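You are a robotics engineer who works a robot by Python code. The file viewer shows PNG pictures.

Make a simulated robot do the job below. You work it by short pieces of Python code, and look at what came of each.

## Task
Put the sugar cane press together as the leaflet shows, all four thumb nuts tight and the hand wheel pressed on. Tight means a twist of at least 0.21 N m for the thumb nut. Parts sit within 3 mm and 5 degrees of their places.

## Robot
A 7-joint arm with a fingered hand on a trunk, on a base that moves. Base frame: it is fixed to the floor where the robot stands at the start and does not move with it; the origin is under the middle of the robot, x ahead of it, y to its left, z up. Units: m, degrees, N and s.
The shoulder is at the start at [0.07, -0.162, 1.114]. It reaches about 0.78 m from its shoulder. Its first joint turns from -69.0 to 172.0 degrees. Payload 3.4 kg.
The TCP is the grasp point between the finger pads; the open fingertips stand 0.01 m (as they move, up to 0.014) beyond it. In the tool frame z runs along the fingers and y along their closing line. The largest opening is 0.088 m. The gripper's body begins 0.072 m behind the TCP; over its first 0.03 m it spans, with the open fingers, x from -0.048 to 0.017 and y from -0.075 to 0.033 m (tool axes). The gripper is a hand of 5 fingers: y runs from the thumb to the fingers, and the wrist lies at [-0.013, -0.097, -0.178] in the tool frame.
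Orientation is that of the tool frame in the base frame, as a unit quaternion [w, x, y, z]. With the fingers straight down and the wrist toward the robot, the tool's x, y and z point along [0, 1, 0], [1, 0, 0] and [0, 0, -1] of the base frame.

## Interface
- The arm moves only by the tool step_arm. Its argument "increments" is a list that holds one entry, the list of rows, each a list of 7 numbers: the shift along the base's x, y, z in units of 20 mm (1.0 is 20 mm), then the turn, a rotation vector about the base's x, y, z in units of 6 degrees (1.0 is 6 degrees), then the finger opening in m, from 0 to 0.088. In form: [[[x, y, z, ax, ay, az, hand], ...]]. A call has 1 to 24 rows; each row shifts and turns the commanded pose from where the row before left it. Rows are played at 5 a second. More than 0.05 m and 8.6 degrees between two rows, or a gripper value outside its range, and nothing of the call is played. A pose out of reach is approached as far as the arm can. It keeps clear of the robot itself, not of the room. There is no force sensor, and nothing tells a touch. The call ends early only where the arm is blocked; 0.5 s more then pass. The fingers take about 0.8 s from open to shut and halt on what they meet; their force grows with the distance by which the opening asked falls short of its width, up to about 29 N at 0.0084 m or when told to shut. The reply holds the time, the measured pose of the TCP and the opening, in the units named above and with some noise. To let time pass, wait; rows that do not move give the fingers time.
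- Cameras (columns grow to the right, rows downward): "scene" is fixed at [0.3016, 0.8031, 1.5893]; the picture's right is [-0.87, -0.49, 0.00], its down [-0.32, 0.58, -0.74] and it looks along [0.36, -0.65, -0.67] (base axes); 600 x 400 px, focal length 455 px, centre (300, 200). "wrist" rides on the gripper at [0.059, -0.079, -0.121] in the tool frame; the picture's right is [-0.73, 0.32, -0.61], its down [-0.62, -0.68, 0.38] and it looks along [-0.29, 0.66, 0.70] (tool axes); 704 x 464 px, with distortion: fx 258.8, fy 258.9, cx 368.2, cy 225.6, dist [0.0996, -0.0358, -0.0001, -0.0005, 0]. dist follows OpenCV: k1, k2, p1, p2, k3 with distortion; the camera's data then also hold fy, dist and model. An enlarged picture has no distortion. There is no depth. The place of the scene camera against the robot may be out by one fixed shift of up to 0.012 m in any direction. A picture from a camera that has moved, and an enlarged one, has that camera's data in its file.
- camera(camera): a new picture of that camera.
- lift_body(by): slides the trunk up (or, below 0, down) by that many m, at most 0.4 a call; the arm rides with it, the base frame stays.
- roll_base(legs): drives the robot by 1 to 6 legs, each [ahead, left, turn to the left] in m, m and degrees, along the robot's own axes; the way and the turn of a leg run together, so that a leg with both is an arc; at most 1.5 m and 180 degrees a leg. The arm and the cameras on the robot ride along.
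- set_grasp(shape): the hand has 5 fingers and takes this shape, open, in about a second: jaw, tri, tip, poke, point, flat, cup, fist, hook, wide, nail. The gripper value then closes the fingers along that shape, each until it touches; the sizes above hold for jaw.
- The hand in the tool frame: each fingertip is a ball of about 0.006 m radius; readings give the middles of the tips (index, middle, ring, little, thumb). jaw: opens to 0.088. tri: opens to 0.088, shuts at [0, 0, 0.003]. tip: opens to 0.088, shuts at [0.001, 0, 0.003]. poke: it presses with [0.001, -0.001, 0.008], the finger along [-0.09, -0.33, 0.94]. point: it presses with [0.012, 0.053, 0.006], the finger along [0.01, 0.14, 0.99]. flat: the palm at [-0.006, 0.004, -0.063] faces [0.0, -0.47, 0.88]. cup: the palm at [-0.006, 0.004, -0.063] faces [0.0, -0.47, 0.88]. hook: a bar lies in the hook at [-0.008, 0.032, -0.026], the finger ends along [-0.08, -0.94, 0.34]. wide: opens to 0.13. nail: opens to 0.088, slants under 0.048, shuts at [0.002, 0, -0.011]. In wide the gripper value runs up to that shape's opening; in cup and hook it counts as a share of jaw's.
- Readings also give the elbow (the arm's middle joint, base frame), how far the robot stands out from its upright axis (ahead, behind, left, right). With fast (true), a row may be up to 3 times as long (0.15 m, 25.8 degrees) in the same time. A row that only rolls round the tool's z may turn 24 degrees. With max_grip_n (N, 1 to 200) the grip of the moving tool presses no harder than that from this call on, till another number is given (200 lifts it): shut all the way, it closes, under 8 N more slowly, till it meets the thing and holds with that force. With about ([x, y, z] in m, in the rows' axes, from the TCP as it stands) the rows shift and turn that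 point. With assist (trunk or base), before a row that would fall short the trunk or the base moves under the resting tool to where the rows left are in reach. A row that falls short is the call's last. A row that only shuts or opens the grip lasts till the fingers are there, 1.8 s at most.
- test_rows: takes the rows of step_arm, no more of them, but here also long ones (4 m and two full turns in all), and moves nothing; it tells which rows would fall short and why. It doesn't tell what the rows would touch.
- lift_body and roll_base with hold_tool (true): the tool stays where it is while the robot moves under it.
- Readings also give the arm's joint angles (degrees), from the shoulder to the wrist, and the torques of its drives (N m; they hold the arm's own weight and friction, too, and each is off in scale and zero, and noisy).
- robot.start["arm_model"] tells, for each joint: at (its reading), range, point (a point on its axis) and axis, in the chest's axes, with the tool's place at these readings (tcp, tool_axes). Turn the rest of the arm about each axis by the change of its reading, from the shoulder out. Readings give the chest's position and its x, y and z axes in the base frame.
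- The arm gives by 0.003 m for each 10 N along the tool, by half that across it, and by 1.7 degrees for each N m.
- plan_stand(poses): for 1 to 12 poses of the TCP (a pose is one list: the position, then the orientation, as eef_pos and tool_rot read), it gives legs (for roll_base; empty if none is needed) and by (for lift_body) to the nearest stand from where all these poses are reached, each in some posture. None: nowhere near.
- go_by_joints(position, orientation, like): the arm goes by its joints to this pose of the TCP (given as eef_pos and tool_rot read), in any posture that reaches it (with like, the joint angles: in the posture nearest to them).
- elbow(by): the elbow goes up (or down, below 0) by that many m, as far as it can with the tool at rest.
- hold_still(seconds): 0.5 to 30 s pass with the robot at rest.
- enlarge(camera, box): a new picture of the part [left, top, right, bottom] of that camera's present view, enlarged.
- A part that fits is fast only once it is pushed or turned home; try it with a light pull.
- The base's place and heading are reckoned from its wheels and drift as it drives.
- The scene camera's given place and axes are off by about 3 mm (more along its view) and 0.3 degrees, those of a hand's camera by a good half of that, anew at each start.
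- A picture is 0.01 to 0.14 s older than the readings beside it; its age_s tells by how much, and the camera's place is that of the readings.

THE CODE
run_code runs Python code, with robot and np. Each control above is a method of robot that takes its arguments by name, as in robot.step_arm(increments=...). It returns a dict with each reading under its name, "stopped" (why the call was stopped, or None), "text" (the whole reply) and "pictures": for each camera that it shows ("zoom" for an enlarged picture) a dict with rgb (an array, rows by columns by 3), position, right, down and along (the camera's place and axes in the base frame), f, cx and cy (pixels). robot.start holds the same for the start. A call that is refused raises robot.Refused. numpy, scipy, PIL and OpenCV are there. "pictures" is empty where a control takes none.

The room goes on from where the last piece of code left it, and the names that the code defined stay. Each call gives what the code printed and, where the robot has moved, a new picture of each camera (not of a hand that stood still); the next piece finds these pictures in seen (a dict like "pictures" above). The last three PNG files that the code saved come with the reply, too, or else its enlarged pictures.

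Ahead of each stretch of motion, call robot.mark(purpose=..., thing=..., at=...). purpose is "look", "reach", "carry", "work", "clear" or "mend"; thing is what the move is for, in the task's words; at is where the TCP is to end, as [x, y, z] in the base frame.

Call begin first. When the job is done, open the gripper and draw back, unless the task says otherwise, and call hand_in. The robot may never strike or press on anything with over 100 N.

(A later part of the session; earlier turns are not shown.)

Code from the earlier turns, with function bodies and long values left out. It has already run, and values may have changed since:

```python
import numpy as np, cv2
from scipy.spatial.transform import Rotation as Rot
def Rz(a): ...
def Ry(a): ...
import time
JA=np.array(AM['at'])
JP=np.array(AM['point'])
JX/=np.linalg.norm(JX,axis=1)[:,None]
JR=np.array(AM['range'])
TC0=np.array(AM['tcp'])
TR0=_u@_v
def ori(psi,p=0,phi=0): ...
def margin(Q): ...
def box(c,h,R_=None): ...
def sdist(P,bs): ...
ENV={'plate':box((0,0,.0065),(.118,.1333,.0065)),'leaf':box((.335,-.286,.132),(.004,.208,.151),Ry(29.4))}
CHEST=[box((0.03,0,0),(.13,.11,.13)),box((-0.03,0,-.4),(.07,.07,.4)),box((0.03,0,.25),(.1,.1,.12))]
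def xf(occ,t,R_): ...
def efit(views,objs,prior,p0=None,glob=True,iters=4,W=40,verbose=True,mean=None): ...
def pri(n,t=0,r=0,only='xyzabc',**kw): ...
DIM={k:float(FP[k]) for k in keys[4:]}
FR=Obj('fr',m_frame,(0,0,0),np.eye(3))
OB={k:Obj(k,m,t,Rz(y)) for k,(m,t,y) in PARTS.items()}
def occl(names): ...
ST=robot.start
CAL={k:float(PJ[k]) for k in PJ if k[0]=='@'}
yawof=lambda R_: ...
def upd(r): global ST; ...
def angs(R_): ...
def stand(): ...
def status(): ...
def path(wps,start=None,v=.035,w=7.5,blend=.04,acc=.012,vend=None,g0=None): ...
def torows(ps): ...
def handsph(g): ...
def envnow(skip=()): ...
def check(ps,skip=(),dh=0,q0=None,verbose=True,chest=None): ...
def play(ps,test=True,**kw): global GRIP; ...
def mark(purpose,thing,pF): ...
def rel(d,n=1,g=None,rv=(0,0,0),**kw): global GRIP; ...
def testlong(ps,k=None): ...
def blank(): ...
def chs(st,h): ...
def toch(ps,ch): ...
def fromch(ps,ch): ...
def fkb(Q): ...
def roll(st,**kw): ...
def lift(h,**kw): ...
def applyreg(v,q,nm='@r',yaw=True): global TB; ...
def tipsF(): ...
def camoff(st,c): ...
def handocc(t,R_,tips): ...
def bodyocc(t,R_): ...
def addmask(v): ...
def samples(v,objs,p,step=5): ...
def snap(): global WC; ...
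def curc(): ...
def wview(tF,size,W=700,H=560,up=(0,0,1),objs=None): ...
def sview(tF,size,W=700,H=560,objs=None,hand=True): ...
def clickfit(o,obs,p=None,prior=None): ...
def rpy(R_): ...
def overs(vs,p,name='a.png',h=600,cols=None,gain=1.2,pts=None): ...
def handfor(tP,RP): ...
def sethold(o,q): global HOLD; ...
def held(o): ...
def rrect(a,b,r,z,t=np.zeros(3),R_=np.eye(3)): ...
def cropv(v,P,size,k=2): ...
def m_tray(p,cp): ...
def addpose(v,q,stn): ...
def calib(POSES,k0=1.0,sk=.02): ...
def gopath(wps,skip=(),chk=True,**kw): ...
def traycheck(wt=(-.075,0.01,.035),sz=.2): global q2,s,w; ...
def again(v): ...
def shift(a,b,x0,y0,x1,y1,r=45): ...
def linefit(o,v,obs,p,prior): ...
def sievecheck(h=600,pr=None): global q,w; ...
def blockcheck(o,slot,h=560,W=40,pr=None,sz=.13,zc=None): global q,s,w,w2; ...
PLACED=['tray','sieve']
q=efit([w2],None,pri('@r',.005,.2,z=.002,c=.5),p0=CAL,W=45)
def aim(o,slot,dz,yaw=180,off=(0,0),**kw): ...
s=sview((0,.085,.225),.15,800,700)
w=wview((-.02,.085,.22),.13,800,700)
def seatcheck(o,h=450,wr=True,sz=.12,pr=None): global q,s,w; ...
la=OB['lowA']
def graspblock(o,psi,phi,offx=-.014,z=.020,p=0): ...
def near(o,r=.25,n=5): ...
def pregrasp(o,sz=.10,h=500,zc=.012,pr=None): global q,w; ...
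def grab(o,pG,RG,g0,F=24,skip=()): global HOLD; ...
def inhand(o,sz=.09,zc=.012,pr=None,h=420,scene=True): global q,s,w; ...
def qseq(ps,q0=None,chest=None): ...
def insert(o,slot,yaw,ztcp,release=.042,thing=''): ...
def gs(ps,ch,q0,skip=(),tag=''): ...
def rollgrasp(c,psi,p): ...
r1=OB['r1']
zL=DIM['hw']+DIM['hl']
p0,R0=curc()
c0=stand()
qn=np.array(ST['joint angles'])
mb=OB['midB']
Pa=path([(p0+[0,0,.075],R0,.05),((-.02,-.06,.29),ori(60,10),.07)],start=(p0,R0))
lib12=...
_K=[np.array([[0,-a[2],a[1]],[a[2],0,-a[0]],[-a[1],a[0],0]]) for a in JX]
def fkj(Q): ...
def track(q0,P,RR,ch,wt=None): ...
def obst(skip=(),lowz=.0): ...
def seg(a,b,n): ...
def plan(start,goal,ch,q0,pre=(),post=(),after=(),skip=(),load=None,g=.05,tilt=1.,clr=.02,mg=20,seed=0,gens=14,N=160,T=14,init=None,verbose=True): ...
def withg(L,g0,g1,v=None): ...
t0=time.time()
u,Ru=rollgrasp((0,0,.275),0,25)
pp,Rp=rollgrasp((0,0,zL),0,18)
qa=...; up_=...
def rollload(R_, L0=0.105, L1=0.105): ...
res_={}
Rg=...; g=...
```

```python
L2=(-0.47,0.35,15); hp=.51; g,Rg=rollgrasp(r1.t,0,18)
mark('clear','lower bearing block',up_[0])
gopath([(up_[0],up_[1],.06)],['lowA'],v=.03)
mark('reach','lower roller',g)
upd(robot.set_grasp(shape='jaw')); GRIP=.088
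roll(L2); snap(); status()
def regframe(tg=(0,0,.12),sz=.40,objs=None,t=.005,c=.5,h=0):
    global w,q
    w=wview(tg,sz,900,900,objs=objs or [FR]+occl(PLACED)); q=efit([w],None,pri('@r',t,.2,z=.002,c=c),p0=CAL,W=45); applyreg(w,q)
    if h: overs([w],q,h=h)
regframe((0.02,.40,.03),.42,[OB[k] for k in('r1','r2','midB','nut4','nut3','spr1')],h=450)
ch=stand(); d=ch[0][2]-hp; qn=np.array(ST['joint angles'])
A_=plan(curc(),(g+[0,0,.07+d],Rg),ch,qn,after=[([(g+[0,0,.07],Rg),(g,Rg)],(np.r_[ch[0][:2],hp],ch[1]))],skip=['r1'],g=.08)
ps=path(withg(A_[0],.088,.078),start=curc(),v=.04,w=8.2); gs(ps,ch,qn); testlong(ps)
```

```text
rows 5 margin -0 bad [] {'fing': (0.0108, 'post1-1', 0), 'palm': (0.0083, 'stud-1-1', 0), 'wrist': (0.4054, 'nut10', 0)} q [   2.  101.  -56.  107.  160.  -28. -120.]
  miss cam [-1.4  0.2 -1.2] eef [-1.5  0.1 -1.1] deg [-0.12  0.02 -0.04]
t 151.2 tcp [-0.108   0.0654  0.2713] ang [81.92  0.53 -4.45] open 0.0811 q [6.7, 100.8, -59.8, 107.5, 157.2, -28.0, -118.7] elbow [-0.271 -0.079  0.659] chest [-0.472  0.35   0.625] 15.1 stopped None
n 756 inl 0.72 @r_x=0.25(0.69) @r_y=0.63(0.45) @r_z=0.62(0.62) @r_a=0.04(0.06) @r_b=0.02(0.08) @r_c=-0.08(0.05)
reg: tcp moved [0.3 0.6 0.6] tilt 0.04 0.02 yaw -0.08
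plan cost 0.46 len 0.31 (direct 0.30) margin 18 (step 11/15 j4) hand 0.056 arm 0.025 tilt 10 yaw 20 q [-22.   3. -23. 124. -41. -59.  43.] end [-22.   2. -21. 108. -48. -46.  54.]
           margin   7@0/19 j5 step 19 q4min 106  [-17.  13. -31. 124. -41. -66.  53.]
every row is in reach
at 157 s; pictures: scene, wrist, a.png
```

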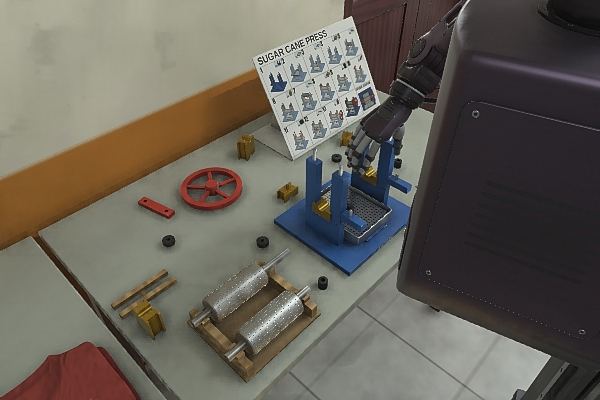

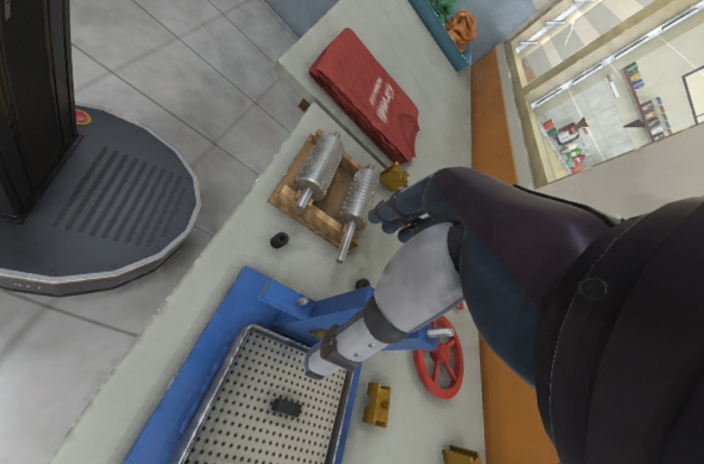

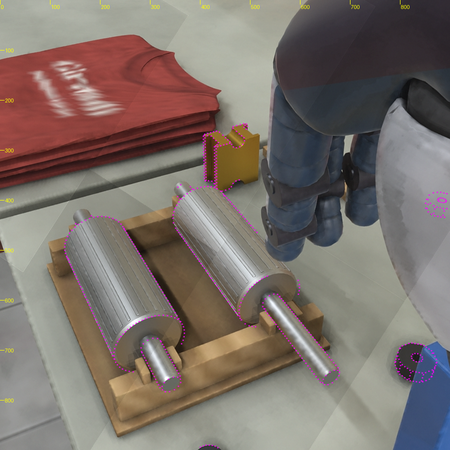

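```python
play(ps); status()
if ST['joint angles'][5]<0:
    lift(hp); snap(); status()
    w=wview(r1.t+[0,0.01,0],.27,1000,800,objs=[r1,OB['r2']]); q=efit([w],None,{**pri('@r',.003,.12,z=.002),'rR':.001,'rL':.001,'rE':.001,'rr':.0005},p0=CAL,W=40); overs([w],q,h=600); applyreg(w,q,yaw=False); print(curc()[0]-g)
```

```text
t 163.9 tcp [-0.0951  0.357   0.2182] ang [ 0.04 17.81 -0.15] open 0.0762 q [-19.2, 9.3, -29.0, 123.9, -41.5, -64.2, 49.9] elbow [-0.427  0.16   0.327] chest [-0.471  0.353  0.626] 15.1 stopped None
t 165.9 tcp [-0.0951  0.3572  0.1012] ang [ 0.01 17.79  0.02] open 0.0762 q [-19.2, 9.4, -29.0, 123.9, -41.4, -64.1, 50.0] elbow [-0.426  0.161  0.209] chest [-0.47   0.353  0.509] 15.1 stopped None
n 581 inl 0.79 @r_x=0.62(0.37) @r_y=-1.47(0.41) @r_z=-0.33(0.63) @r_a=-0.01(0.09) @r_b=-0.02(0.10) @r_c=0.04(0.06) rR=27.38(0.15) rL=66.41(0.25) rE=104.97(0.37) rr=7.74(0.13)
reg: tcp moved [ 0.7 -1.4 -0.3] tilt -0.01 -0.02 yaw 0.04
[-0.0017  0.0014  0.0692]
at 166 s; pictures: scene, wrist, a.png
```

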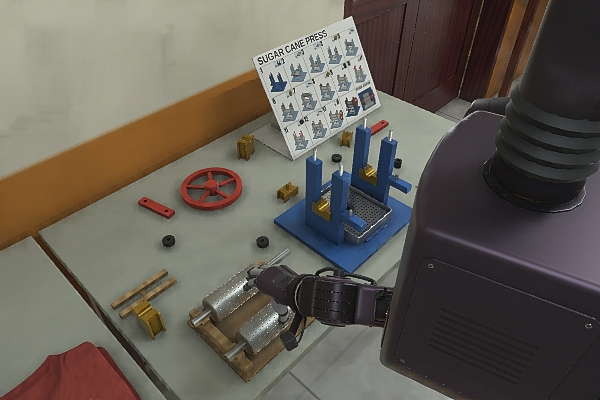

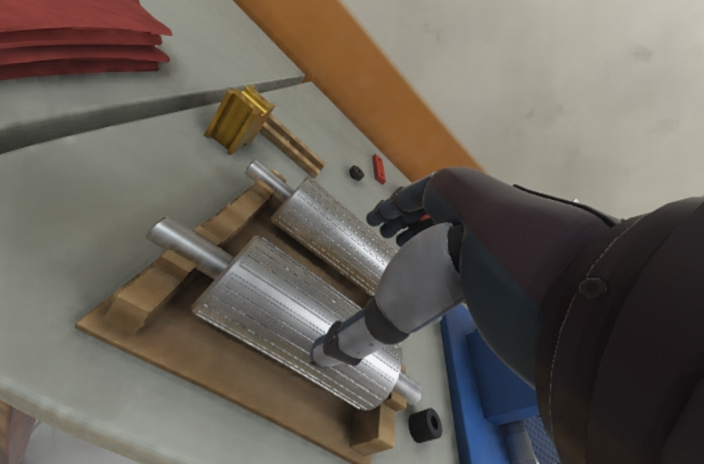

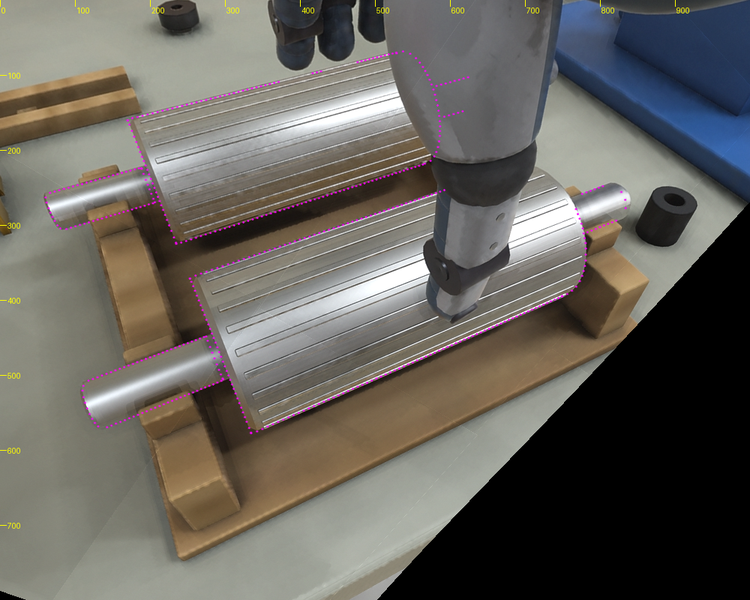

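```python
gopath([(g-Rg[:,2]*.045,Rg,.074),(g,Rg,.072)],['r1'],v=.02,acc=.008); tq0=np.array(ST['joint torques'])
rel([0,0,0],1,g=0.,max_grip_n=200); snap(); print('open',ST['gripper_width'],ST['fingertips'],ST['joint torques'])
pc,Rc=curc(); HOLD=(Rc.T@(r1.t-pc),Rc.T@r1.R)
mark('carry','lower roller',pp)
rel([0,0,.025],3); snap(); status(); print(ST['fingertips'],np.array(ST['joint torques'])-tq0)
def rollpri(o,t=.002,r=2): return pri(o.n,t,r,'xyzac')
inhand(r1,.26,0,rollpri(r1,.003,2),h=500)
```

```text
rows 6 margin 17 bad [] {'fing': (0.0104, 'table', 6), 'palm': (0.2115, 'arm1', 6), 'arm': (0.3537, 'arm-1', 0)} q [-20.   8. -27. 109. -48. -51.  60.]
  miss cam [ 0.2 -0.2  0.1] eef [-0.2 -0.9 -0.3] deg [0.02 0.17 0.05]
open 0.043 [[0.0045, 0.0257, 0.0028], [-0.0087, 0.025, 0.0031], [-0.0223, 0.026, -0.0004], [-0.0344, 0.0336, -0.0092], [0.0003, -0.0317, 0.0023]] [0.72, -0.42, -1.03, 4.11, -0.05, 0.24, 0.13]
t 170.7 tcp [-0.0926  0.3548  0.0552] ang [ 0.02 17.88 -0.05] open 0.0344 q [-18.1, 11.7, -30.9, 114.2, -44.9, -58.6, 60.2] elbow [-0.418  0.15   0.211] chest [-0.47   0.351  0.51 ] 15.1 stopped None
[[0.0044, 0.0225, 0.0029], [-0.0088, 0.0231, 0.0022], [-0.0232, 0.0246, 0.0003], [-0.0363, 0.0309, -0.0101], [0.001, -0.0271, 0.0018]] [ 2.76 -0.51  0.16  4.66 -1.36  1.01  0.08]
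n 329 inl 0.75 r1_x=1.64(0.67) r1_y=-0.19(0.56) r1_z=2.90(1.16) r1_a=4.96(0.26) r1_c=-1.97(0.30) @r_x=0.58(0.76) @r_y=0.42(0.55) @r_z=-0.05(1.13) @r_a=0.00(0.10) @r_b=-0.00(0.10) @r_c=-0.02(0.10)
reg: tcp moved [ 0.6  0.4 -0.1] tilt 0.0 -0.0 yaw -0.02
[-0.0973  0.3501  0.0669] [ 5.13  0.14 -1.86] hold [-0.0053  0.0012 -0.0124]
at 171 s; pictures: scene, wrist, a.png
```

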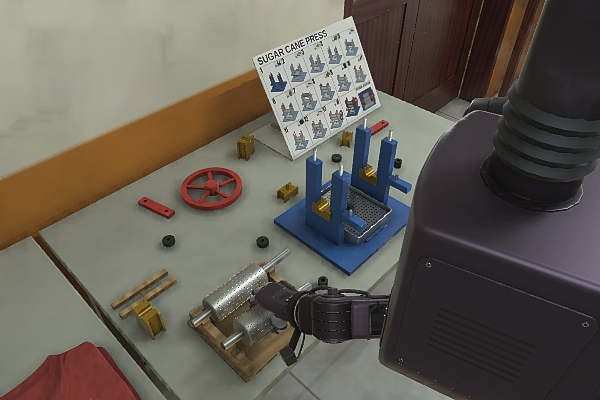

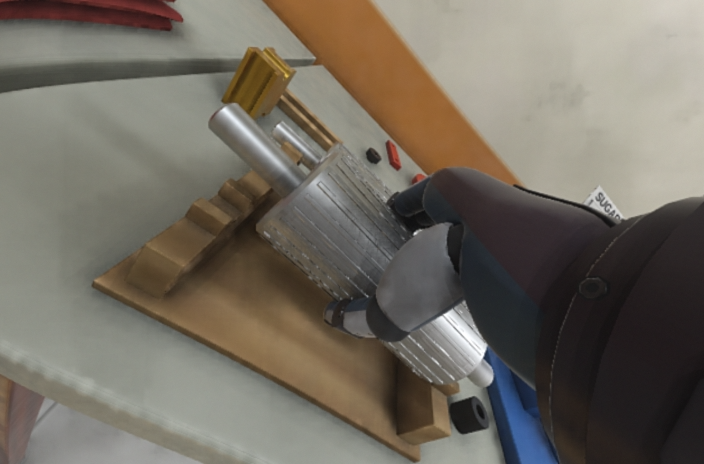

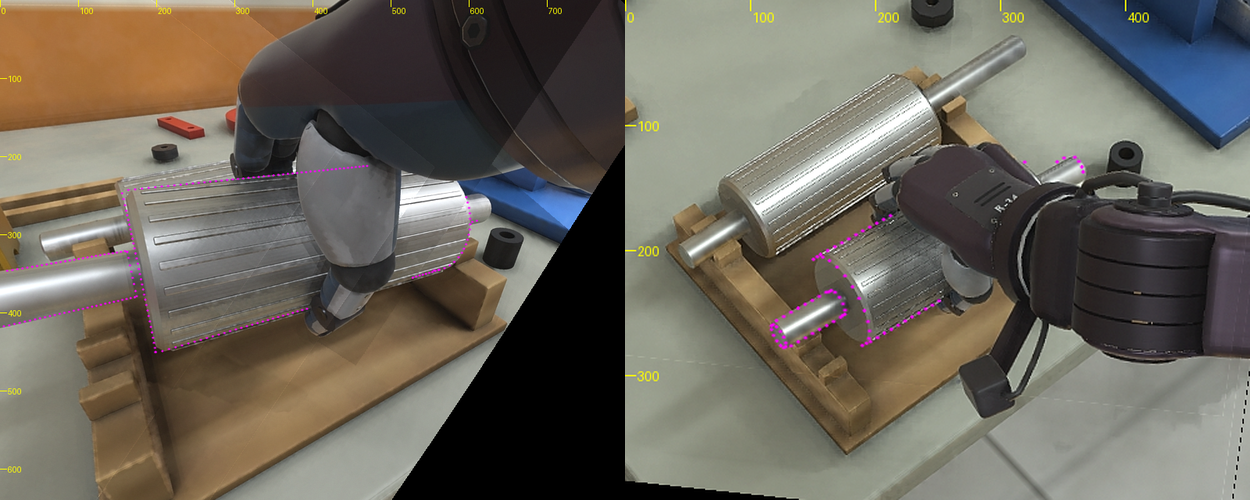

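```python
lift(.64); snap(); inhand(r1,.28,0,rollpri(r1,.002,1.5),h=400); print(ST['fingertips'])
def rollhand(c,p):
    best=min(np.arange(-40,40,.5),key=lambda b:abs(angs(Ry(b)@HOLD[1].T)[1]-p)); return handfor(c,Ry(best))
def rollload(o,L0=.105,L1=.105):
    f=lambda y:HOLD[0]+HOLD[1]@np.array([0,y,0])
    return np.array([(*f(y),.028) for y in(-.045,0,.045)]+[(*f(y),.009) for y in(L0-.005,.08,-.08,-(L1+.08)/2,-L1+.005)])
U=rollhand((0,0,.272),25); Pm=rollhand((0,0,.135),20); Pp=rollhand((0,0,zL),18); print(angs(U[1]),U[0])
ch=stand(); qn=np.array(ST['joint angles'])
B_=plan(curc(),U,ch,qn,post=[Pm,Pp],skip=['r1'],load=rollload(r1),tilt=.4,clr=.016)
ps=path(withg(B_[0][:-1],0,0),start=curc(),v=.03,w=5,acc=.007,blend=.02); gs(ps,ch,qn); testlong(ps)
X=np.array([p+R_@HOLD[0] for p,R_,_ in ps]); print(X.round(3))
```

```text
n 314 inl 0.78 r1_x=-0.95(0.71) r1_y=-0.87(0.53) r1_z=0.02(1.00) r1_a=-0.16(0.21) r1_c=3.75(0.18) @r_x=0.17(0.73) @r_y=0.23(0.55) @r_z=-0.31(0.99) @r_a=0.00(0.10) @r_b=0.00(0.10) @r_c=-0.02(0.10)
reg: tcp moved [ 0.2  0.2 -0.3] tilt 0.0 0.0 yaw -0.02
[-0.0959  0.3495  0.1956] [ 4.91 -0.02  1.83] hold [-0.0063  0.0002 -0.013 ]
[[0.0052, 0.0225, 0.0019], [-0.0088, 0.0231, 0.0022], [-0.0231, 0.0265, 0.0005], [-0.0363, 0.0309, -0.0101], [-0.001, -0.0272, 0.002]]
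[-0.2  24.94 -5.05] [0.0055 0.0052 0.2597]
plan cost 0.42 len 0.38 (direct 0.37) margin 20 (step 6/18 j4) hand 0.016 arm 0.071 tilt 1 yaw 5 q [-16.  37.  -1.  69. -27.  -5.  67.] end [-16.  37.  -1.  69. -27.  -5.  67.]
           margin  20@10/28 j4 step  6 q4min  78  [-21.  39.   2.  78. -18.  -9.  60.]
every row is in reach

[[-0.096  0.349  0.196]
 [-0.093  0.343  0.198]
 [-0.087  0.33   0.203]
 [-0.08   0.315  0.208]
 [-0.072  0.299  0.214]
 [-0.063  0.281  0.222]
 [-0.053  0.26   0.23 ]
 [-0.045  0.243  0.237]
 [-0.038  0.227  0.244]
 [-0.032  0.212  0.25 ]
 [-0.025  0.192  0.258]
 [-0.018  0.172  0.265]
 [-0.013  0.153  0.272]
 [-0.009  0.136  0.276]
 [-0.006  0.118  0.28 ]
 [-0.003  0.1    0.283]
 [-0.002  0.082  0.284]
 [-0.001  0.065  0.283]
 [-0.     0.047  0.281]
 [ 0.     0.031  0.279]
 [ 0.     0.013  0.275]
 [ 0.     0.001  0.266]
 [-0.     0.     0.25 ]
 [-0.     0.     0.228]
 [-0.     0.     0.2  ]
 [-0.    -0.     0.174]
 [-0.    -0.     0.154]
 [-0.    -0.     0.141]
 [ 0.    -0.     0.135]]
at 173 s; pictures: scene, wrist, a.png
```

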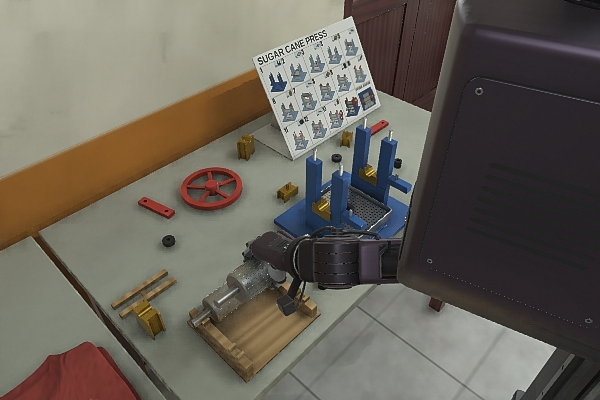

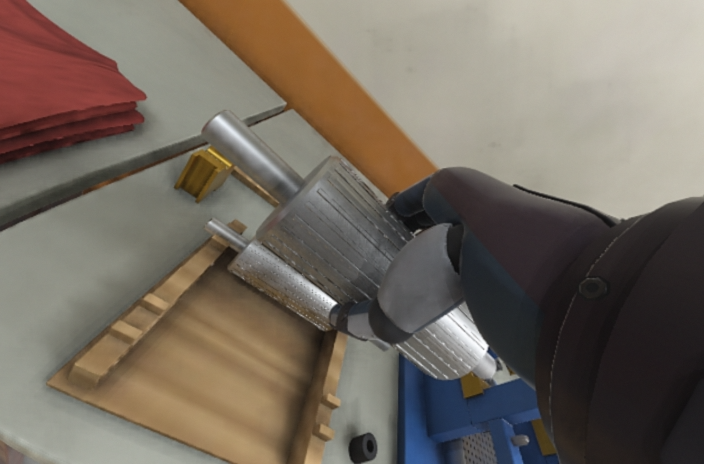

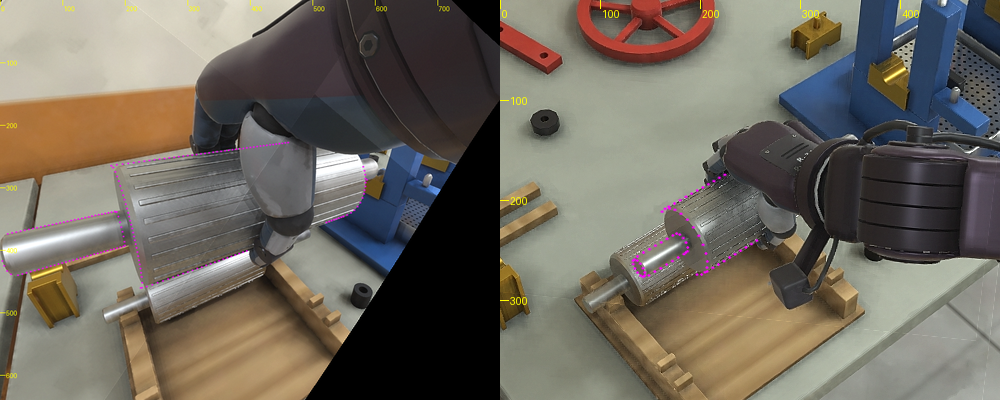

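```python
play(ps); snap(); status(); held(r1)
def rollcheck(o,z0,h=520,pr=None):
    global w,s,q
    oth=[OB[k] for k in PLACED if k[:3] in('low','mid')]; oc=occl([k for k in PLACED if k[:3] not in('low','mid')])
    w=wview(o.t+[0,.025,0],.27,1100,900,objs=[FR,o]+oth+oc); s=sview(o.t+[0,0,0],.26,900,760,objs=[FR,o]+oth+oc)
    q=efit([w,s],None,{**pri('@r',.002,.15,c=.25),**(pr or rollpri(o,.002,1.5))},p0=CAL,W=40); t,R_=o.pose(q); ax=R_[:,1]
    print('roller',((t-[0,0,z0])*1000).round(1),'ends dx,dz at L',((t+ax*.085-[0,0,z0])[[0,2]]*1000).round(1),'R',((t-ax*.085-[0,0,z0])[[0,2]]*1000).round(1)); overs([w,s],q,h=h)
rollcheck(r1,zL); print(ST['fingertips'])
```

```text
t 180.3 tcp [0.0034 0.004  0.1241] ang [-0.38 19.96 -5.11] open 0.0331 q [-21.4, 38.4, 2.1, 78.3, -22.3, -9.5, 64.2] elbow [-0.367  0.015  0.405] chest [-0.467  0.348  0.64 ] 15.1 stopped None
n 2289 inl 0.84 @r_x=-1.95(0.20) @r_y=2.13(0.10) @r_z=0.69(0.14) @r_a=0.03(0.03) @r_b=0.08(0.10) @r_c=-0.15(0.05) r1_x=-0.96(0.17) r1_y=0.04(0.13) r1_z=-0.18(0.21) r1_a=0.43(0.15) r1_c=-0.44(0.12)
roller [-1.1 -1.4 32.7] ends dx,dz at L [-0.1 33.4] R [-2. 32.]
[[0.0054, 0.0217, 0.0037], [-0.0088, 0.0231, 0.0022], [-0.023, 0.0255, 0.0002], [-0.0363, 0.0309, -0.0101], [0.0004, -0.0273, 0.0023]]
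at 180 s; pictures: scene, wrist, a.png
```

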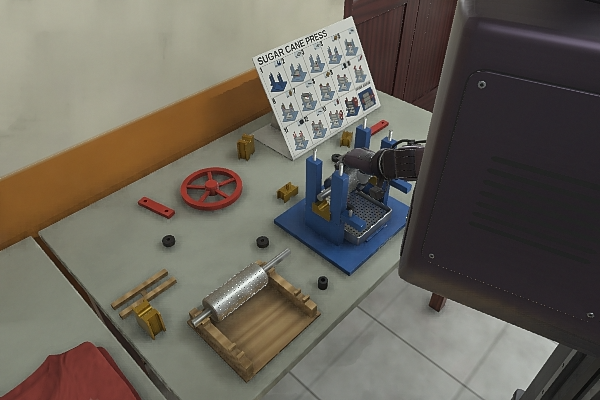

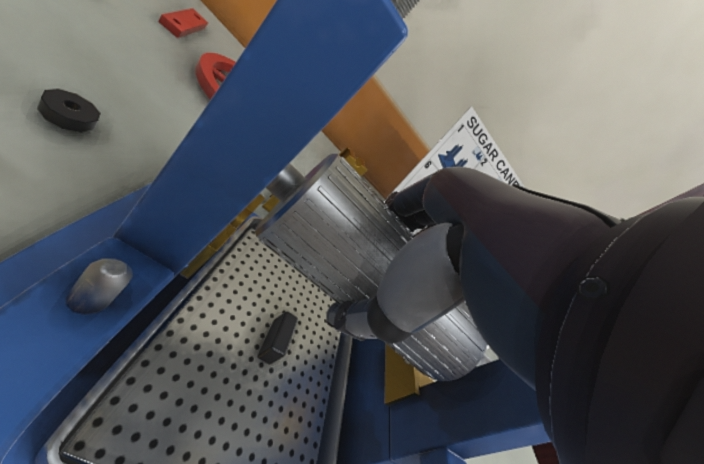

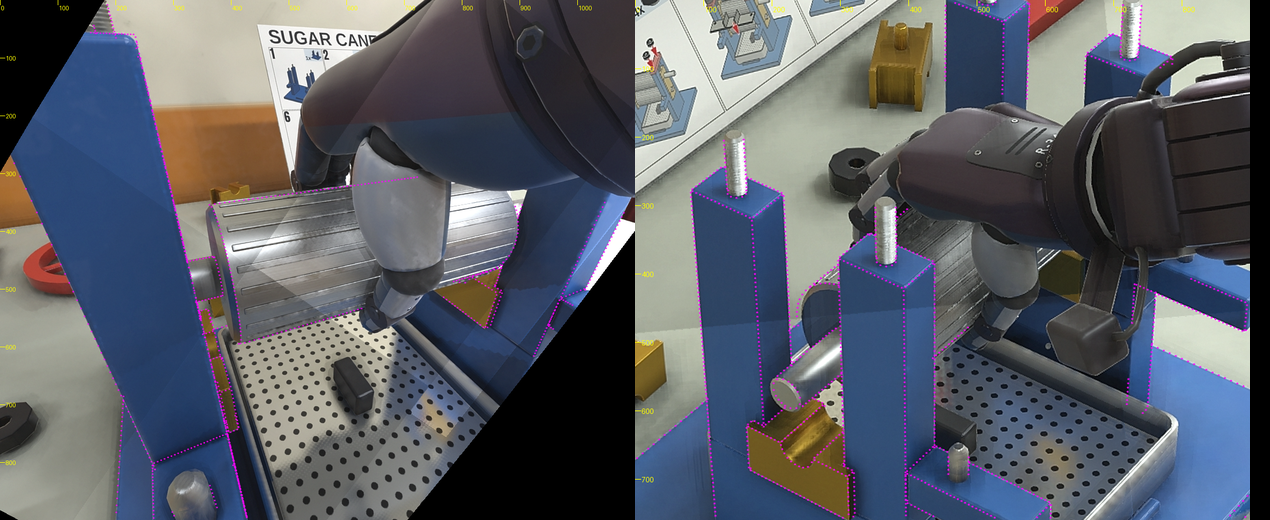

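```python
applyreg(w,q); sethold(r1,q); tq=np.array(ST['joint torques'])
Pp=rollhand((0,0,zL),19)
gopath([(Pp[0]+[0,0,.016],Pp[1],0.),(Pp[0]-[0,0,.0025],Pp[1],0.)],['r1'],v=.008,acc=.004); held(r1); print(np.array(ST['joint torques'])-tq); rollcheck(r1,zL,400)
t,R_=r1.pose(q)
if abs(t[2]-zL)<.002 and abs(t[1])<.002:
    mark('clear','lower roller',(0,0,.28)); rel([0,0,0],1,g=.072); snap(); r1.t,r1.R=np.array([0,t[1],zL]),np.eye(3); rollcheck(r1,zL,480,pr=pri('r1',.002,.7,'xyzac')); status()
```

```text
reg: tcp moved [-2.2  1.9  0.5] tilt 0.03 0.08 yaw -0.15
rows 6 margin 45 bad [] {'fing': (0.0312, 'sieve1', 6), 'wrist': (0.0405, 'arm1', 6), 'palm': (0.0413, 'post-1-1', 0)} q [-15.  35.   1.  67. -31.  -3.  68.]
  miss cam [0.2 0.7 0.2] eef [0.4 0.7 0.8] deg [-0.21 -0.16  0.13]
[-1.84 -2.12 -1.31 -1.42  0.23 -0.33 -0.02]
n 2087 inl 0.78 @r_x=0.70(0.17) @r_y=-0.57(0.10) @r_z=1.70(0.19) @r_a=0.07(0.05) @r_b=0.02(0.10) @r_c=0.02(0.05) r1_x=1.18(0.18) r1_y=-0.64(0.13) r1_z=1.87(0.23) r1_a=0.33(0.16) r1_c=0.58(0.13)
roller [ 1.4  0.1 -0.4] ends dx,dz at L [ 0.3 -0.2] R [ 2.4 -0.6]
n 2277 inl 0.87 @r_x=1.65(0.16) @r_y=-1.13(0.09) @r_z=0.57(0.18) @r_a=-0.02(0.04) @r_b=0.08(0.10) @r_c=0.12(0.05) r1_x=-0.59(0.18) r1_y=-0.42(0.11) r1_z=1.02(0.24) r1_a=-0.61(0.18) r1_c=-0.63(0.14)
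roller [-0.6 -0.3  1. ] ends dx,dz at L [0.3 0.1] R [-1.5  1.9]
t 183.8 tcp [0.0021 0.0061 0.0888] ang [ 0.36 19.   -5.71] open 0.0684 q [-15.3, 33.7, 2.4, 66.7, -25.8, -2.5, 61.0] elbow [-0.355  0.042  0.386] chest [-0.47   0.353  0.64 ] 14.9 stopped None
at 184 s; pictures: scene, wrist, a.png
```

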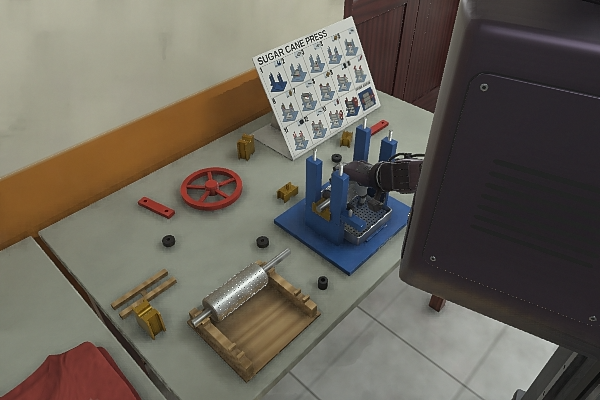

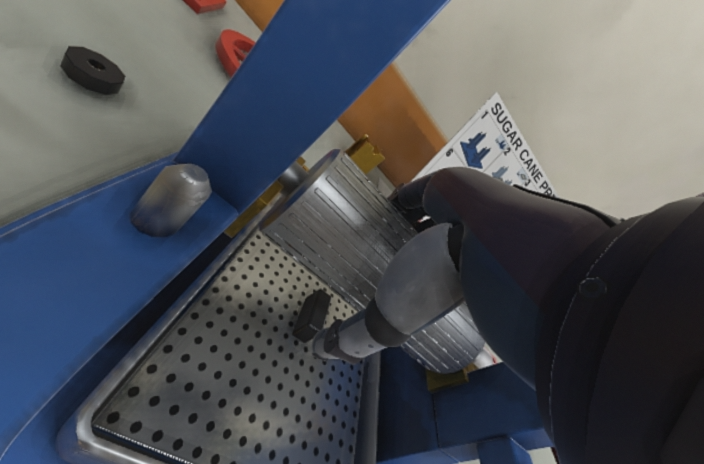

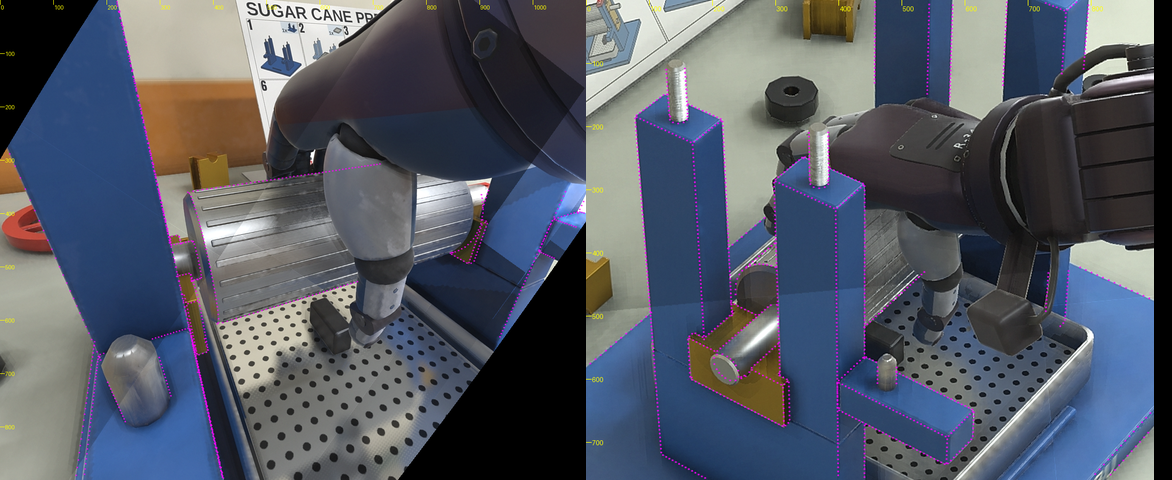

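```python
applyreg(w,q); r1.t,r1.R=np.array([0,-.0003,zL]),np.eye(3); PLACED.append('r1')
def graspblock(o,psi,phi,offx=-.014,z=.020,p=0):
    R0_=ori(psi,0,0); return o.t-R0_@np.array([offx,0,z]),ori(psi,p,phi)
pM,RM=graspblock(mb,yawof(mb.R)+90,0,offx=-.007,z=.049)
midload=np.array([(-.007+x,0,z,.018) for x in(-.012,.012) for z in(.01,.035)])
p0,R0=curc(); c0=stand(); qn=np.array(ST['joint angles'])
pre=[(p0-R0[:,2]*.05,R0),(np.array([-.015,.005,.25]),ori(0,22))]
SL=(np.array([-.007,DIM['py'],.302]),ori(90,0,-2))
for hp in (.36,.42):
    d=c0[0][2]-hp
    A_=plan((p0,R0),(pM+[0,0,.05+d],RM),c0,qn,pre=pre,after=[([(pM+[0,0,.05],RM),(pM,RM)],(np.r_[c0[0][:2],hp],c0[1]))],skip=['midB'],g=.07)
    B_=plan((pM+[0,0,.63-hp],RM),SL,(np.r_[c0[0][:2],.63],c0[1]),A_[2],post=[(SL[0]-[0,0,.125],SL[1])],skip=['midB'],load=midload,tilt=.3,clr=.012)
blank()
```

```text
reg: tcp moved [ 1.7 -0.9  0.4] tilt -0.02 0.08 yaw 0.12
plan cost 0.62 len 0.52 (direct 0.52) margin 17 (step 13/15 j6) hand 0.020 arm 0.071 tilt 6 yaw -4 q [ 69.  23. -70.  72.  89. -64. -37.] end [ 65.  21. -71.  67.  88. -60. -41.]
plan cost 0.45 len 0.43 (direct 0.43) margin 20 (step 3/17 j6) hand 0.022 arm 0.128 tilt 0 yaw 4 q [  29.   67.  -63.   68.  127.  -53. -106.] end [  29.   67.  -63.   68.  127.  -53. -106.]
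plan cost 0.61 len 0.51 (direct 0.51) margin 19 (step 13/15 j6) hand 0.020 arm 0.100 tilt 1 yaw -6 q [ 61.  20. -65.  66.  84. -62. -43.] end [ 57.  17. -65.  58.  84. -58. -50.]
plan cost 0.45 len 0.43 (direct 0.43) margin 20 (step 4/17 j6) hand 0.020 arm 0.126 tilt 1 yaw 3 q [  23.   66.  -53.   68.  122.  -56. -104.] end [  23.   66.  -53.   68.  122.  -56. -104.]
at 184 s; pictures: z.png
```

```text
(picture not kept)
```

```python
def runplan(L,g0,g1,purpose=None,thing=None,at=None,split=None,clearthing=None,**kw):
    ps=path(withg(L,g0,g1),start=curc(),**{'v':.04,'w':8.2,**kw}); gs(ps,stand(),np.array(ST['joint angles'])); check(ps,kw.get('skip',()),verbose=False)
    k=(len(ps)-1+23)//24; qq_=ps[::k]+([ps[-1]] if (len(ps)-1)%k else []); t=robot.test_rows(increments=[torows(qq_)])['text']
    if not t.startswith('every row'): print('TEST',t.split('fingertips')[0]); return False
    if split is not None:
        i=int(np.argmin([np.linalg.norm(a[0]-split) for a in ps])); mark('clear',clearthing,ps[i][0])
        if not play(ps[:i+1]): return False
        ps=ps[i:]
    if purpose: mark(purpose,thing,at)
    ok=play(ps); snap(); status(); return ok
if runplan(A_[0],.072,.088,'reach','middle bearing block',pM,split=pre[1][0],clearthing='lower roller'):
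    upd(robot.set_grasp(shape='tri')); GRIP=.088
    lift(hp); snap(); status(); pregrasp(mb,.12,zc=.03)
```

```text
margin  15@27/27 j6 step 10 q4min  66  [ 59.  18. -59.  66.  80. -66. -43.]
t 191.0 tcp [0.075  0.5029 0.3194] ang [92.02  0.13 -0.1 ] open 0.0864 q [59.2, 19.1, -60.9, 66.5, 80.6, -64.5, -43.0] elbow [-0.086  0.212  0.499] chest [-0.467  0.353  0.641] 15.0 stopped None
t 195.3 tcp [0.0748 0.5022 0.1   ] ang [92.02  0.14 -0.22] open 0.0876 q [59.8, 19.4, -62.3, 66.5, 81.6, -63.6, -43.0] elbow [-0.082  0.21   0.279] chest [-0.468  0.353  0.421] 15.0 stopped None
n 554 inl 0.91 @r_x=-1.80(0.32) @r_y=-2.12(0.32) @r_z=0.99(0.26) @r_a=-0.07(0.08) @r_b=-0.06(0.08) @r_c=0.01(0.12) midB_c=-0.08(0.16)
reg: tcp moved [-1.7 -2.3  1. ] tilt -0.07 -0.06 yaw 0.01
at 195 s; pictures: scene, wrist, a.png
```

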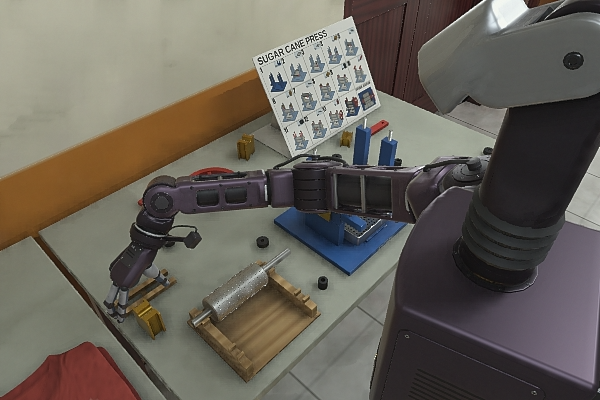

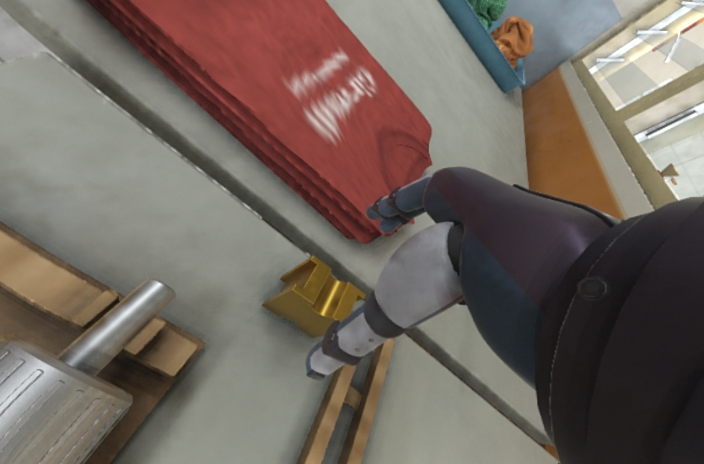

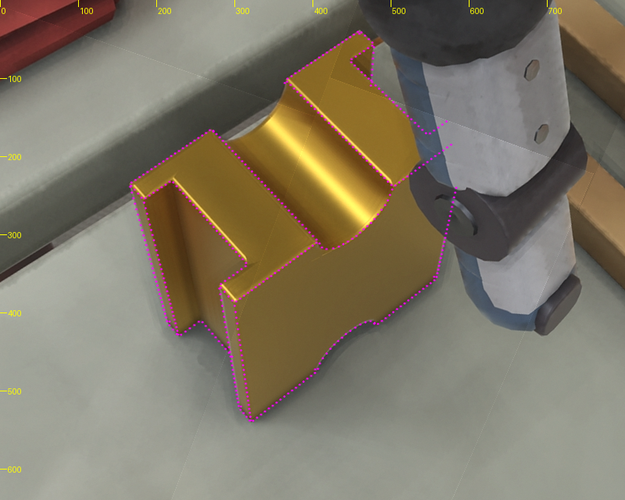

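```python
pM,RM=graspblock(mb,yawof(mb.R)+90,0,offx=-.006,z=.047)
gopath([(pM+[0,0,.024],RM,.052),(pM,RM,.042)],['midB'],v=.016,acc=.008)
rel([0,0,0],1,g=0.,max_grip_n=200); snap(); print('open',ST['gripper_width'],ST['fingertips']); pc,Rc=curc(); HOLD=(Rc.T@(mb.t-pc),Rc.T@mb.R)
mark('carry','middle bearing block',(-.006,.085,.18))
lift(.63); snap(); inhand(mb,.11,.03); print(ST['fingertips'])
```

```text
rows 5 margin 17 bad [] {'arm': (0.0788, 'stud-11', 0), 'wrist': (0.2738, 'capL0', 5), 'fing': (0.038, 'table', 5)} q [ 56.  16. -62.  57.  82. -59. -51.]
  miss cam [ 0.9 -1.7  0.6] eef [ 0.2  0.2 -0.9] deg [-0.18  0.38  0.04]
open 0.0196 [[0.0064, 0.0176, 0.0033], [-0.0084, 0.0169, 0.0031], [-0.0209, -0.0067, -0.0526], [-0.0312, -0.0063, -0.0583], [0.0001, -0.0181, 0.0026]]
n 795 inl 0.85 midB_x=-0.13(0.76) midB_y=-0.35(0.24) midB_z=-0.14(0.74) midB_a=-0.24(0.13) midB_b=1.98(0.13) midB_c=-0.44(0.15) @r_x=-0.85(0.79) @r_y=1.26(0.39) @r_z=-0.59(0.78) @r_a=0.01(0.09) @r_b=0.02(0.09) @r_c=0.02(0.09)
reg: tcp moved [-0.9  1.3 -0.6] tilt 0.01 0.02 yaw 0.02
[0.0804 0.5023 0.2061] [-0.13  2.04  1.59] hold [-0.0066  0.0006  0.0469]
[[0.0064, 0.0176, 0.0033], [-0.0084, 0.0169, 0.0031], [-0.0214, -0.0036, -0.0546], [-0.0304, -0.0053, -0.0591], [-0.0014, -0.0185, 0.0016]]
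at 202 s; pictures: scene, wrist, a.png
```

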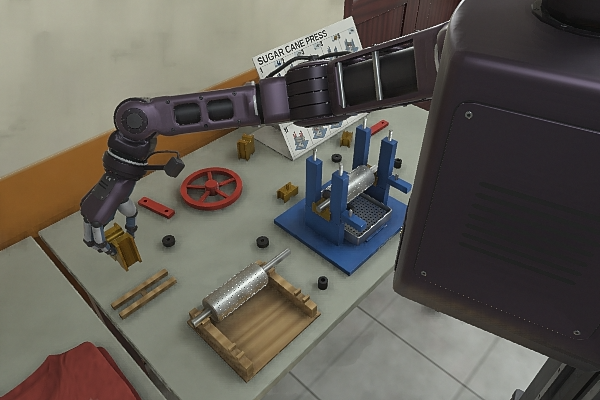

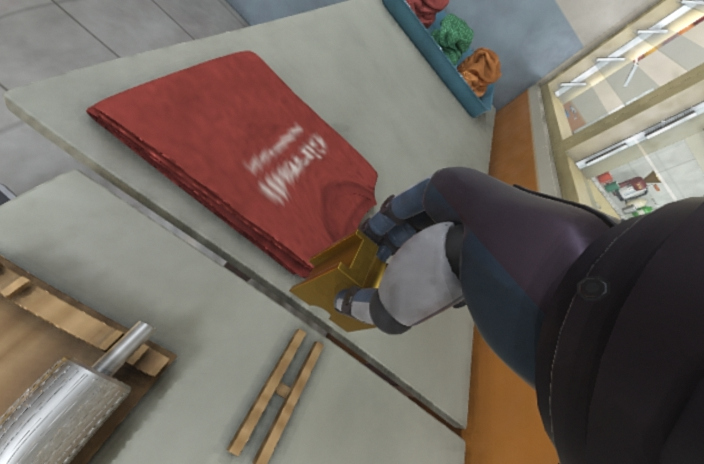

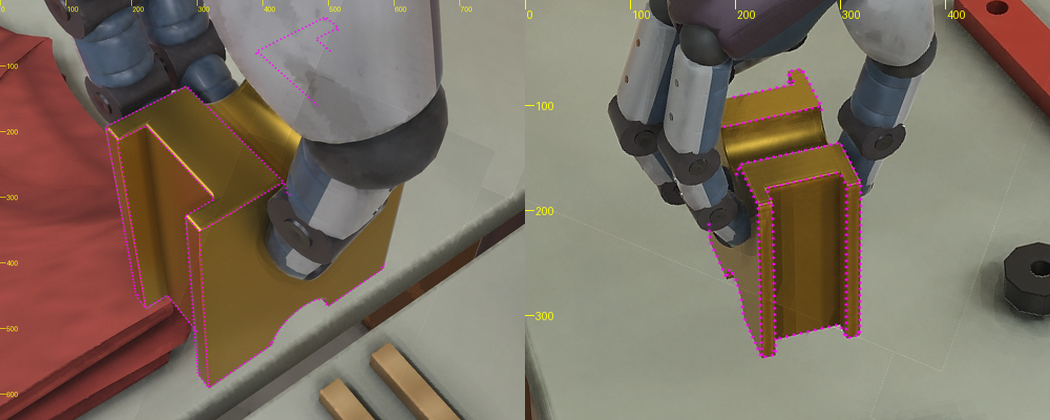

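```python
s=sview(r1.t,.26,900,760,objs=[FR,r1,OB['lowA'],OB['lowB']]+occl(['tray','sieve']),hand=False); q=efit([s],None,pri('r1',.002,.5,'xyac'),p0=CAL,W=20); overs([s],q,'b.png',h=500)
def blockload(o,hk):
    return np.array([(*(HOLD[0]+HOLD[1]@np.array([x,0,z])),.017) for x in(-.011,.011) for z in(.013,DIM[hk]-.013)])
def toslot(o,slot,yaw,hk,dz=.02):
    p_,R_=handfor((0,slot*DIM['py'],DIM['H']+dz),Rz(yaw)); top=(p_+[0,0,.042-dz],R_)
    B_=plan(curc(),top,stand(),np.array(ST['joint angles']),post=[(p_,R_),(np.r_[p_[:2],.178],R_)],skip=[o.n],load=blockload(o,hk),tilt=.3,clr=.014)
    if runplan(B_[0][:-1],0,0,v=.032,w=6,acc=.008,blend=.02): held(o); blockcheck(o,slot,sz=.14)
toslot(mb,1,0,'hm')
```

```text
n 1811 inl 0.86 r1_x=0.42(0.12) r1_y=3.17(0.15) r1_a=0.42(0.12) r1_c=0.24(0.10)
plan cost 0.45 len 0.43 (direct 0.43) margin 20 (step 5/17 j6) hand 0.020 arm 0.126 tilt 1 yaw 1 q [  21.   66.  -49.   68.  120.  -58. -103.] end [  21.   66.  -49.   68.  120.  -58. -103.]
           margin  21@14/23 j6 step  4 q4min  58  [ 27.  80. -51.  85. 123. -59. -92.]
t 207.2 tcp [-0.0078  0.0853  0.2767] ang [90.52 -0.26 -1.65] open 0.0194 q [21.6, 78.7, -43.9, 86.0, 120.3, -59.8, -90.3] elbow [-0.237 -0.063  0.561] chest [-0.47   0.35   0.627] 15.0 stopped None
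n 2379 inl 0.85 @r_x=2.28(0.19) @r_y=-0.17(0.24) @r_z=0.07(0.21) @r_a=-0.01(0.05) @r_b=0.05(0.04) @r_c=0.12(0.07) @q_x=0.02(0.24) @q_y=0.05(0.30) @q_z=-0.09(0.29) midB_x=1.10(0.08) midB_y=-0.56(0.09) midB_z=0.29(0.14) midB_a=-0.10(0.10) midB_b=1.06(0.09) midB_c=0.66(0.14)
part [ 0.69 -0.99 20.2 ] [-0.28  0.86  0.64]
at 207 s; pictures: scene, wrist, b.png, a.png
```

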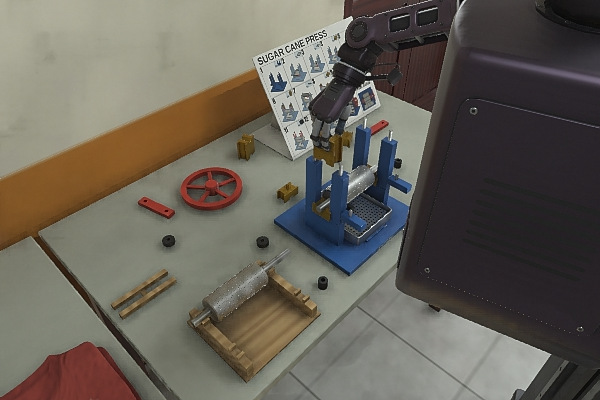

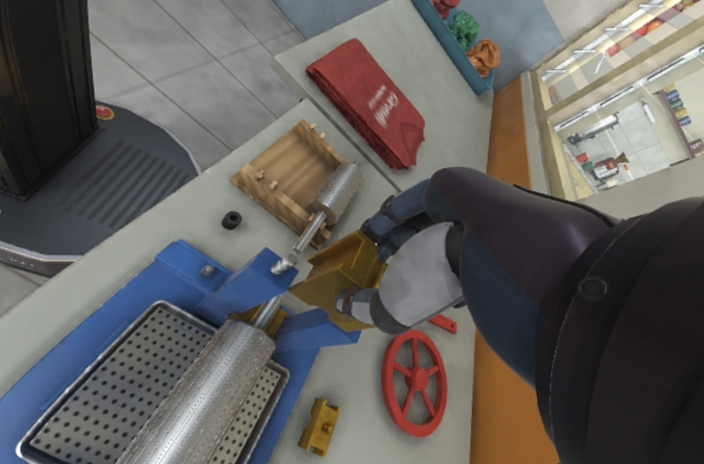

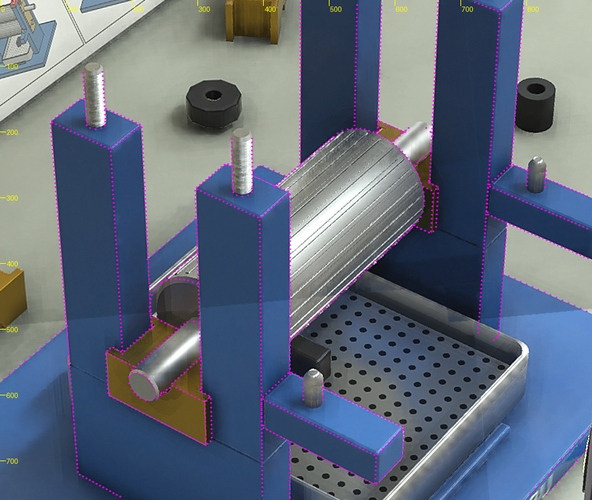

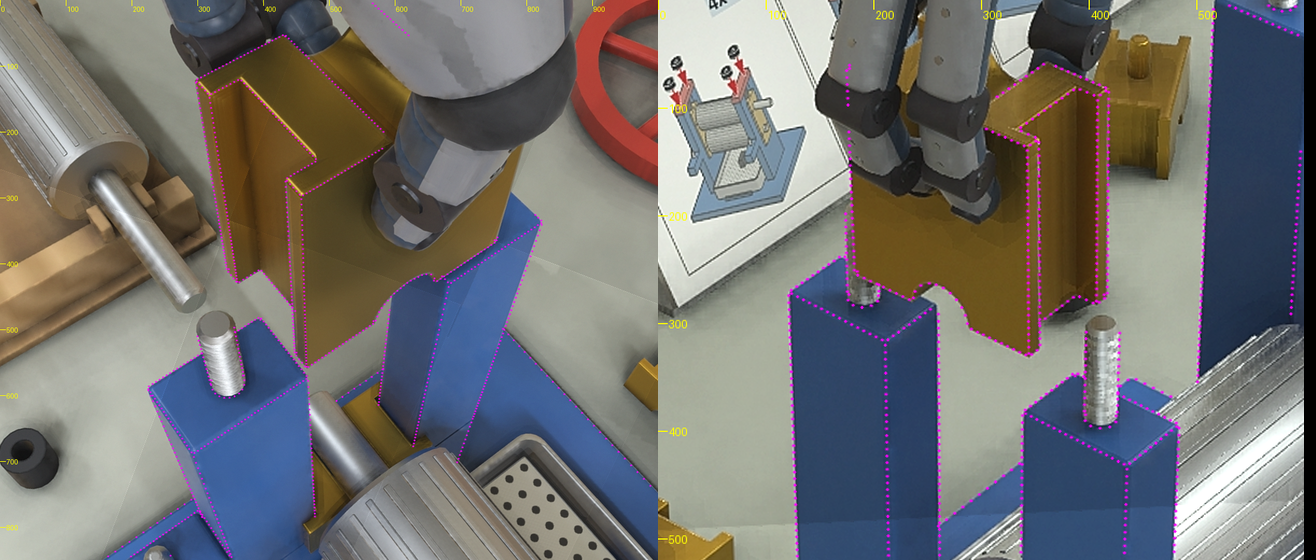

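```python
qb=dict(q); wb=w
def rollmeas(o,h=520,tg=None,sz=.22):
    oth=[OB[k] for k in PLACED if k[:3] in('low','mid')]; oc=occl([k for k in PLACED if k[:3] not in('low','mid') and k!=o.n]+HELD)
    w_=wview(o.t+[0,.03,0] if tg is None else tg,sz,1000,800,objs=[FR,o]+oth+oc); s_=sview(o.t,.27,950,760,objs=[FR,o]+oth+oc)
    q_=efit([w_,s_],None,{**pri('@r',.002,.15,c=.25),**pri(o.n,.0005,.2,'xyzac',y=.003)},p0=CAL,W=30); print(o.n,(o.pose(q_)[0]*1000).round(1)); overs([w_,s_],q_,'b.png',h=h); return o.pose(q_)[0]
HELD=['midB']; r1.t=np.array([0,.0028,zL]); t=rollmeas(r1)
```

```text
n 2800 inl 0.81 @r_x=2.21(0.22) @r_y=0.12(0.29) @r_z=-0.20(0.30) @r_a=-0.07(0.05) @r_b=0.01(0.04) @r_c=0.16(0.07) r1_x=0.22(0.11) r1_y=0.21(0.11) r1_z=0.11(0.15) r1_a=0.30(0.10) r1_c=0.20(0.08)
r1 [  0.2   3.  104. ]
at 207 s; pictures: b.png
```

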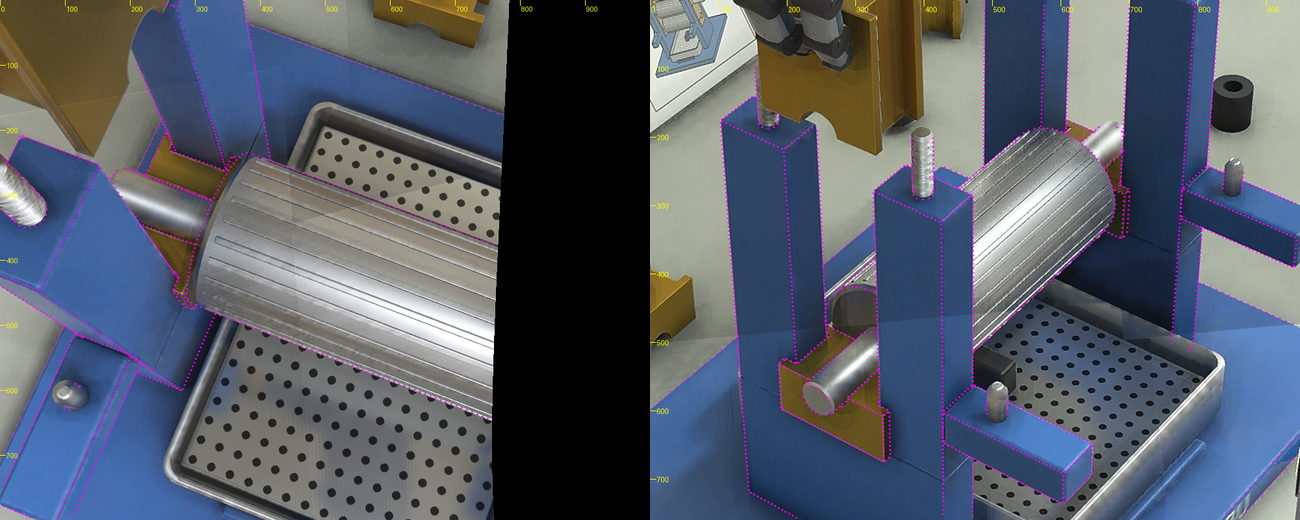

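```python
r1.t=np.array([0,.003,zL]); w,q=wb,qb
p_,R_=aim(mb,1,.003,yaw=0)
gopath([(p_+[0,0,.008],R_,0.),(p_,R_,0.)],chk=False,v=.008,acc=.004); held(mb); blockcheck(mb,1,sz=.13,h=450)
```

```text
reg: tcp moved [ 2.  -0.1 -0. ] tilt -0.01 0.05 yaw 0.12
  miss cam [-0.8 -1.2  0.7] eef [-1.6 -0.3  0.7] deg [0.19 0.13 0.14]
n 2287 inl 0.82 @r_x=0.08(0.18) @r_y=0.67(0.24) @r_z=-0.15(0.22) @r_a=-0.05(0.05) @r_b=0.02(0.04) @r_c=-0.03(0.08) @q_x=0.08(0.24) @q_y=0.02(0.30) @q_z=-0.03(0.30) midB_x=0.05(0.08) midB_y=0.66(0.10) midB_z=-0.46(0.15) midB_a=-0.05(0.10) midB_b=0.21(0.09) midB_c=0.10(0.14)
part [-0.82 -0.39  3.19] [0.15 0.34 0.24]
at 209 s; pictures: scene, wrist, a.png
```

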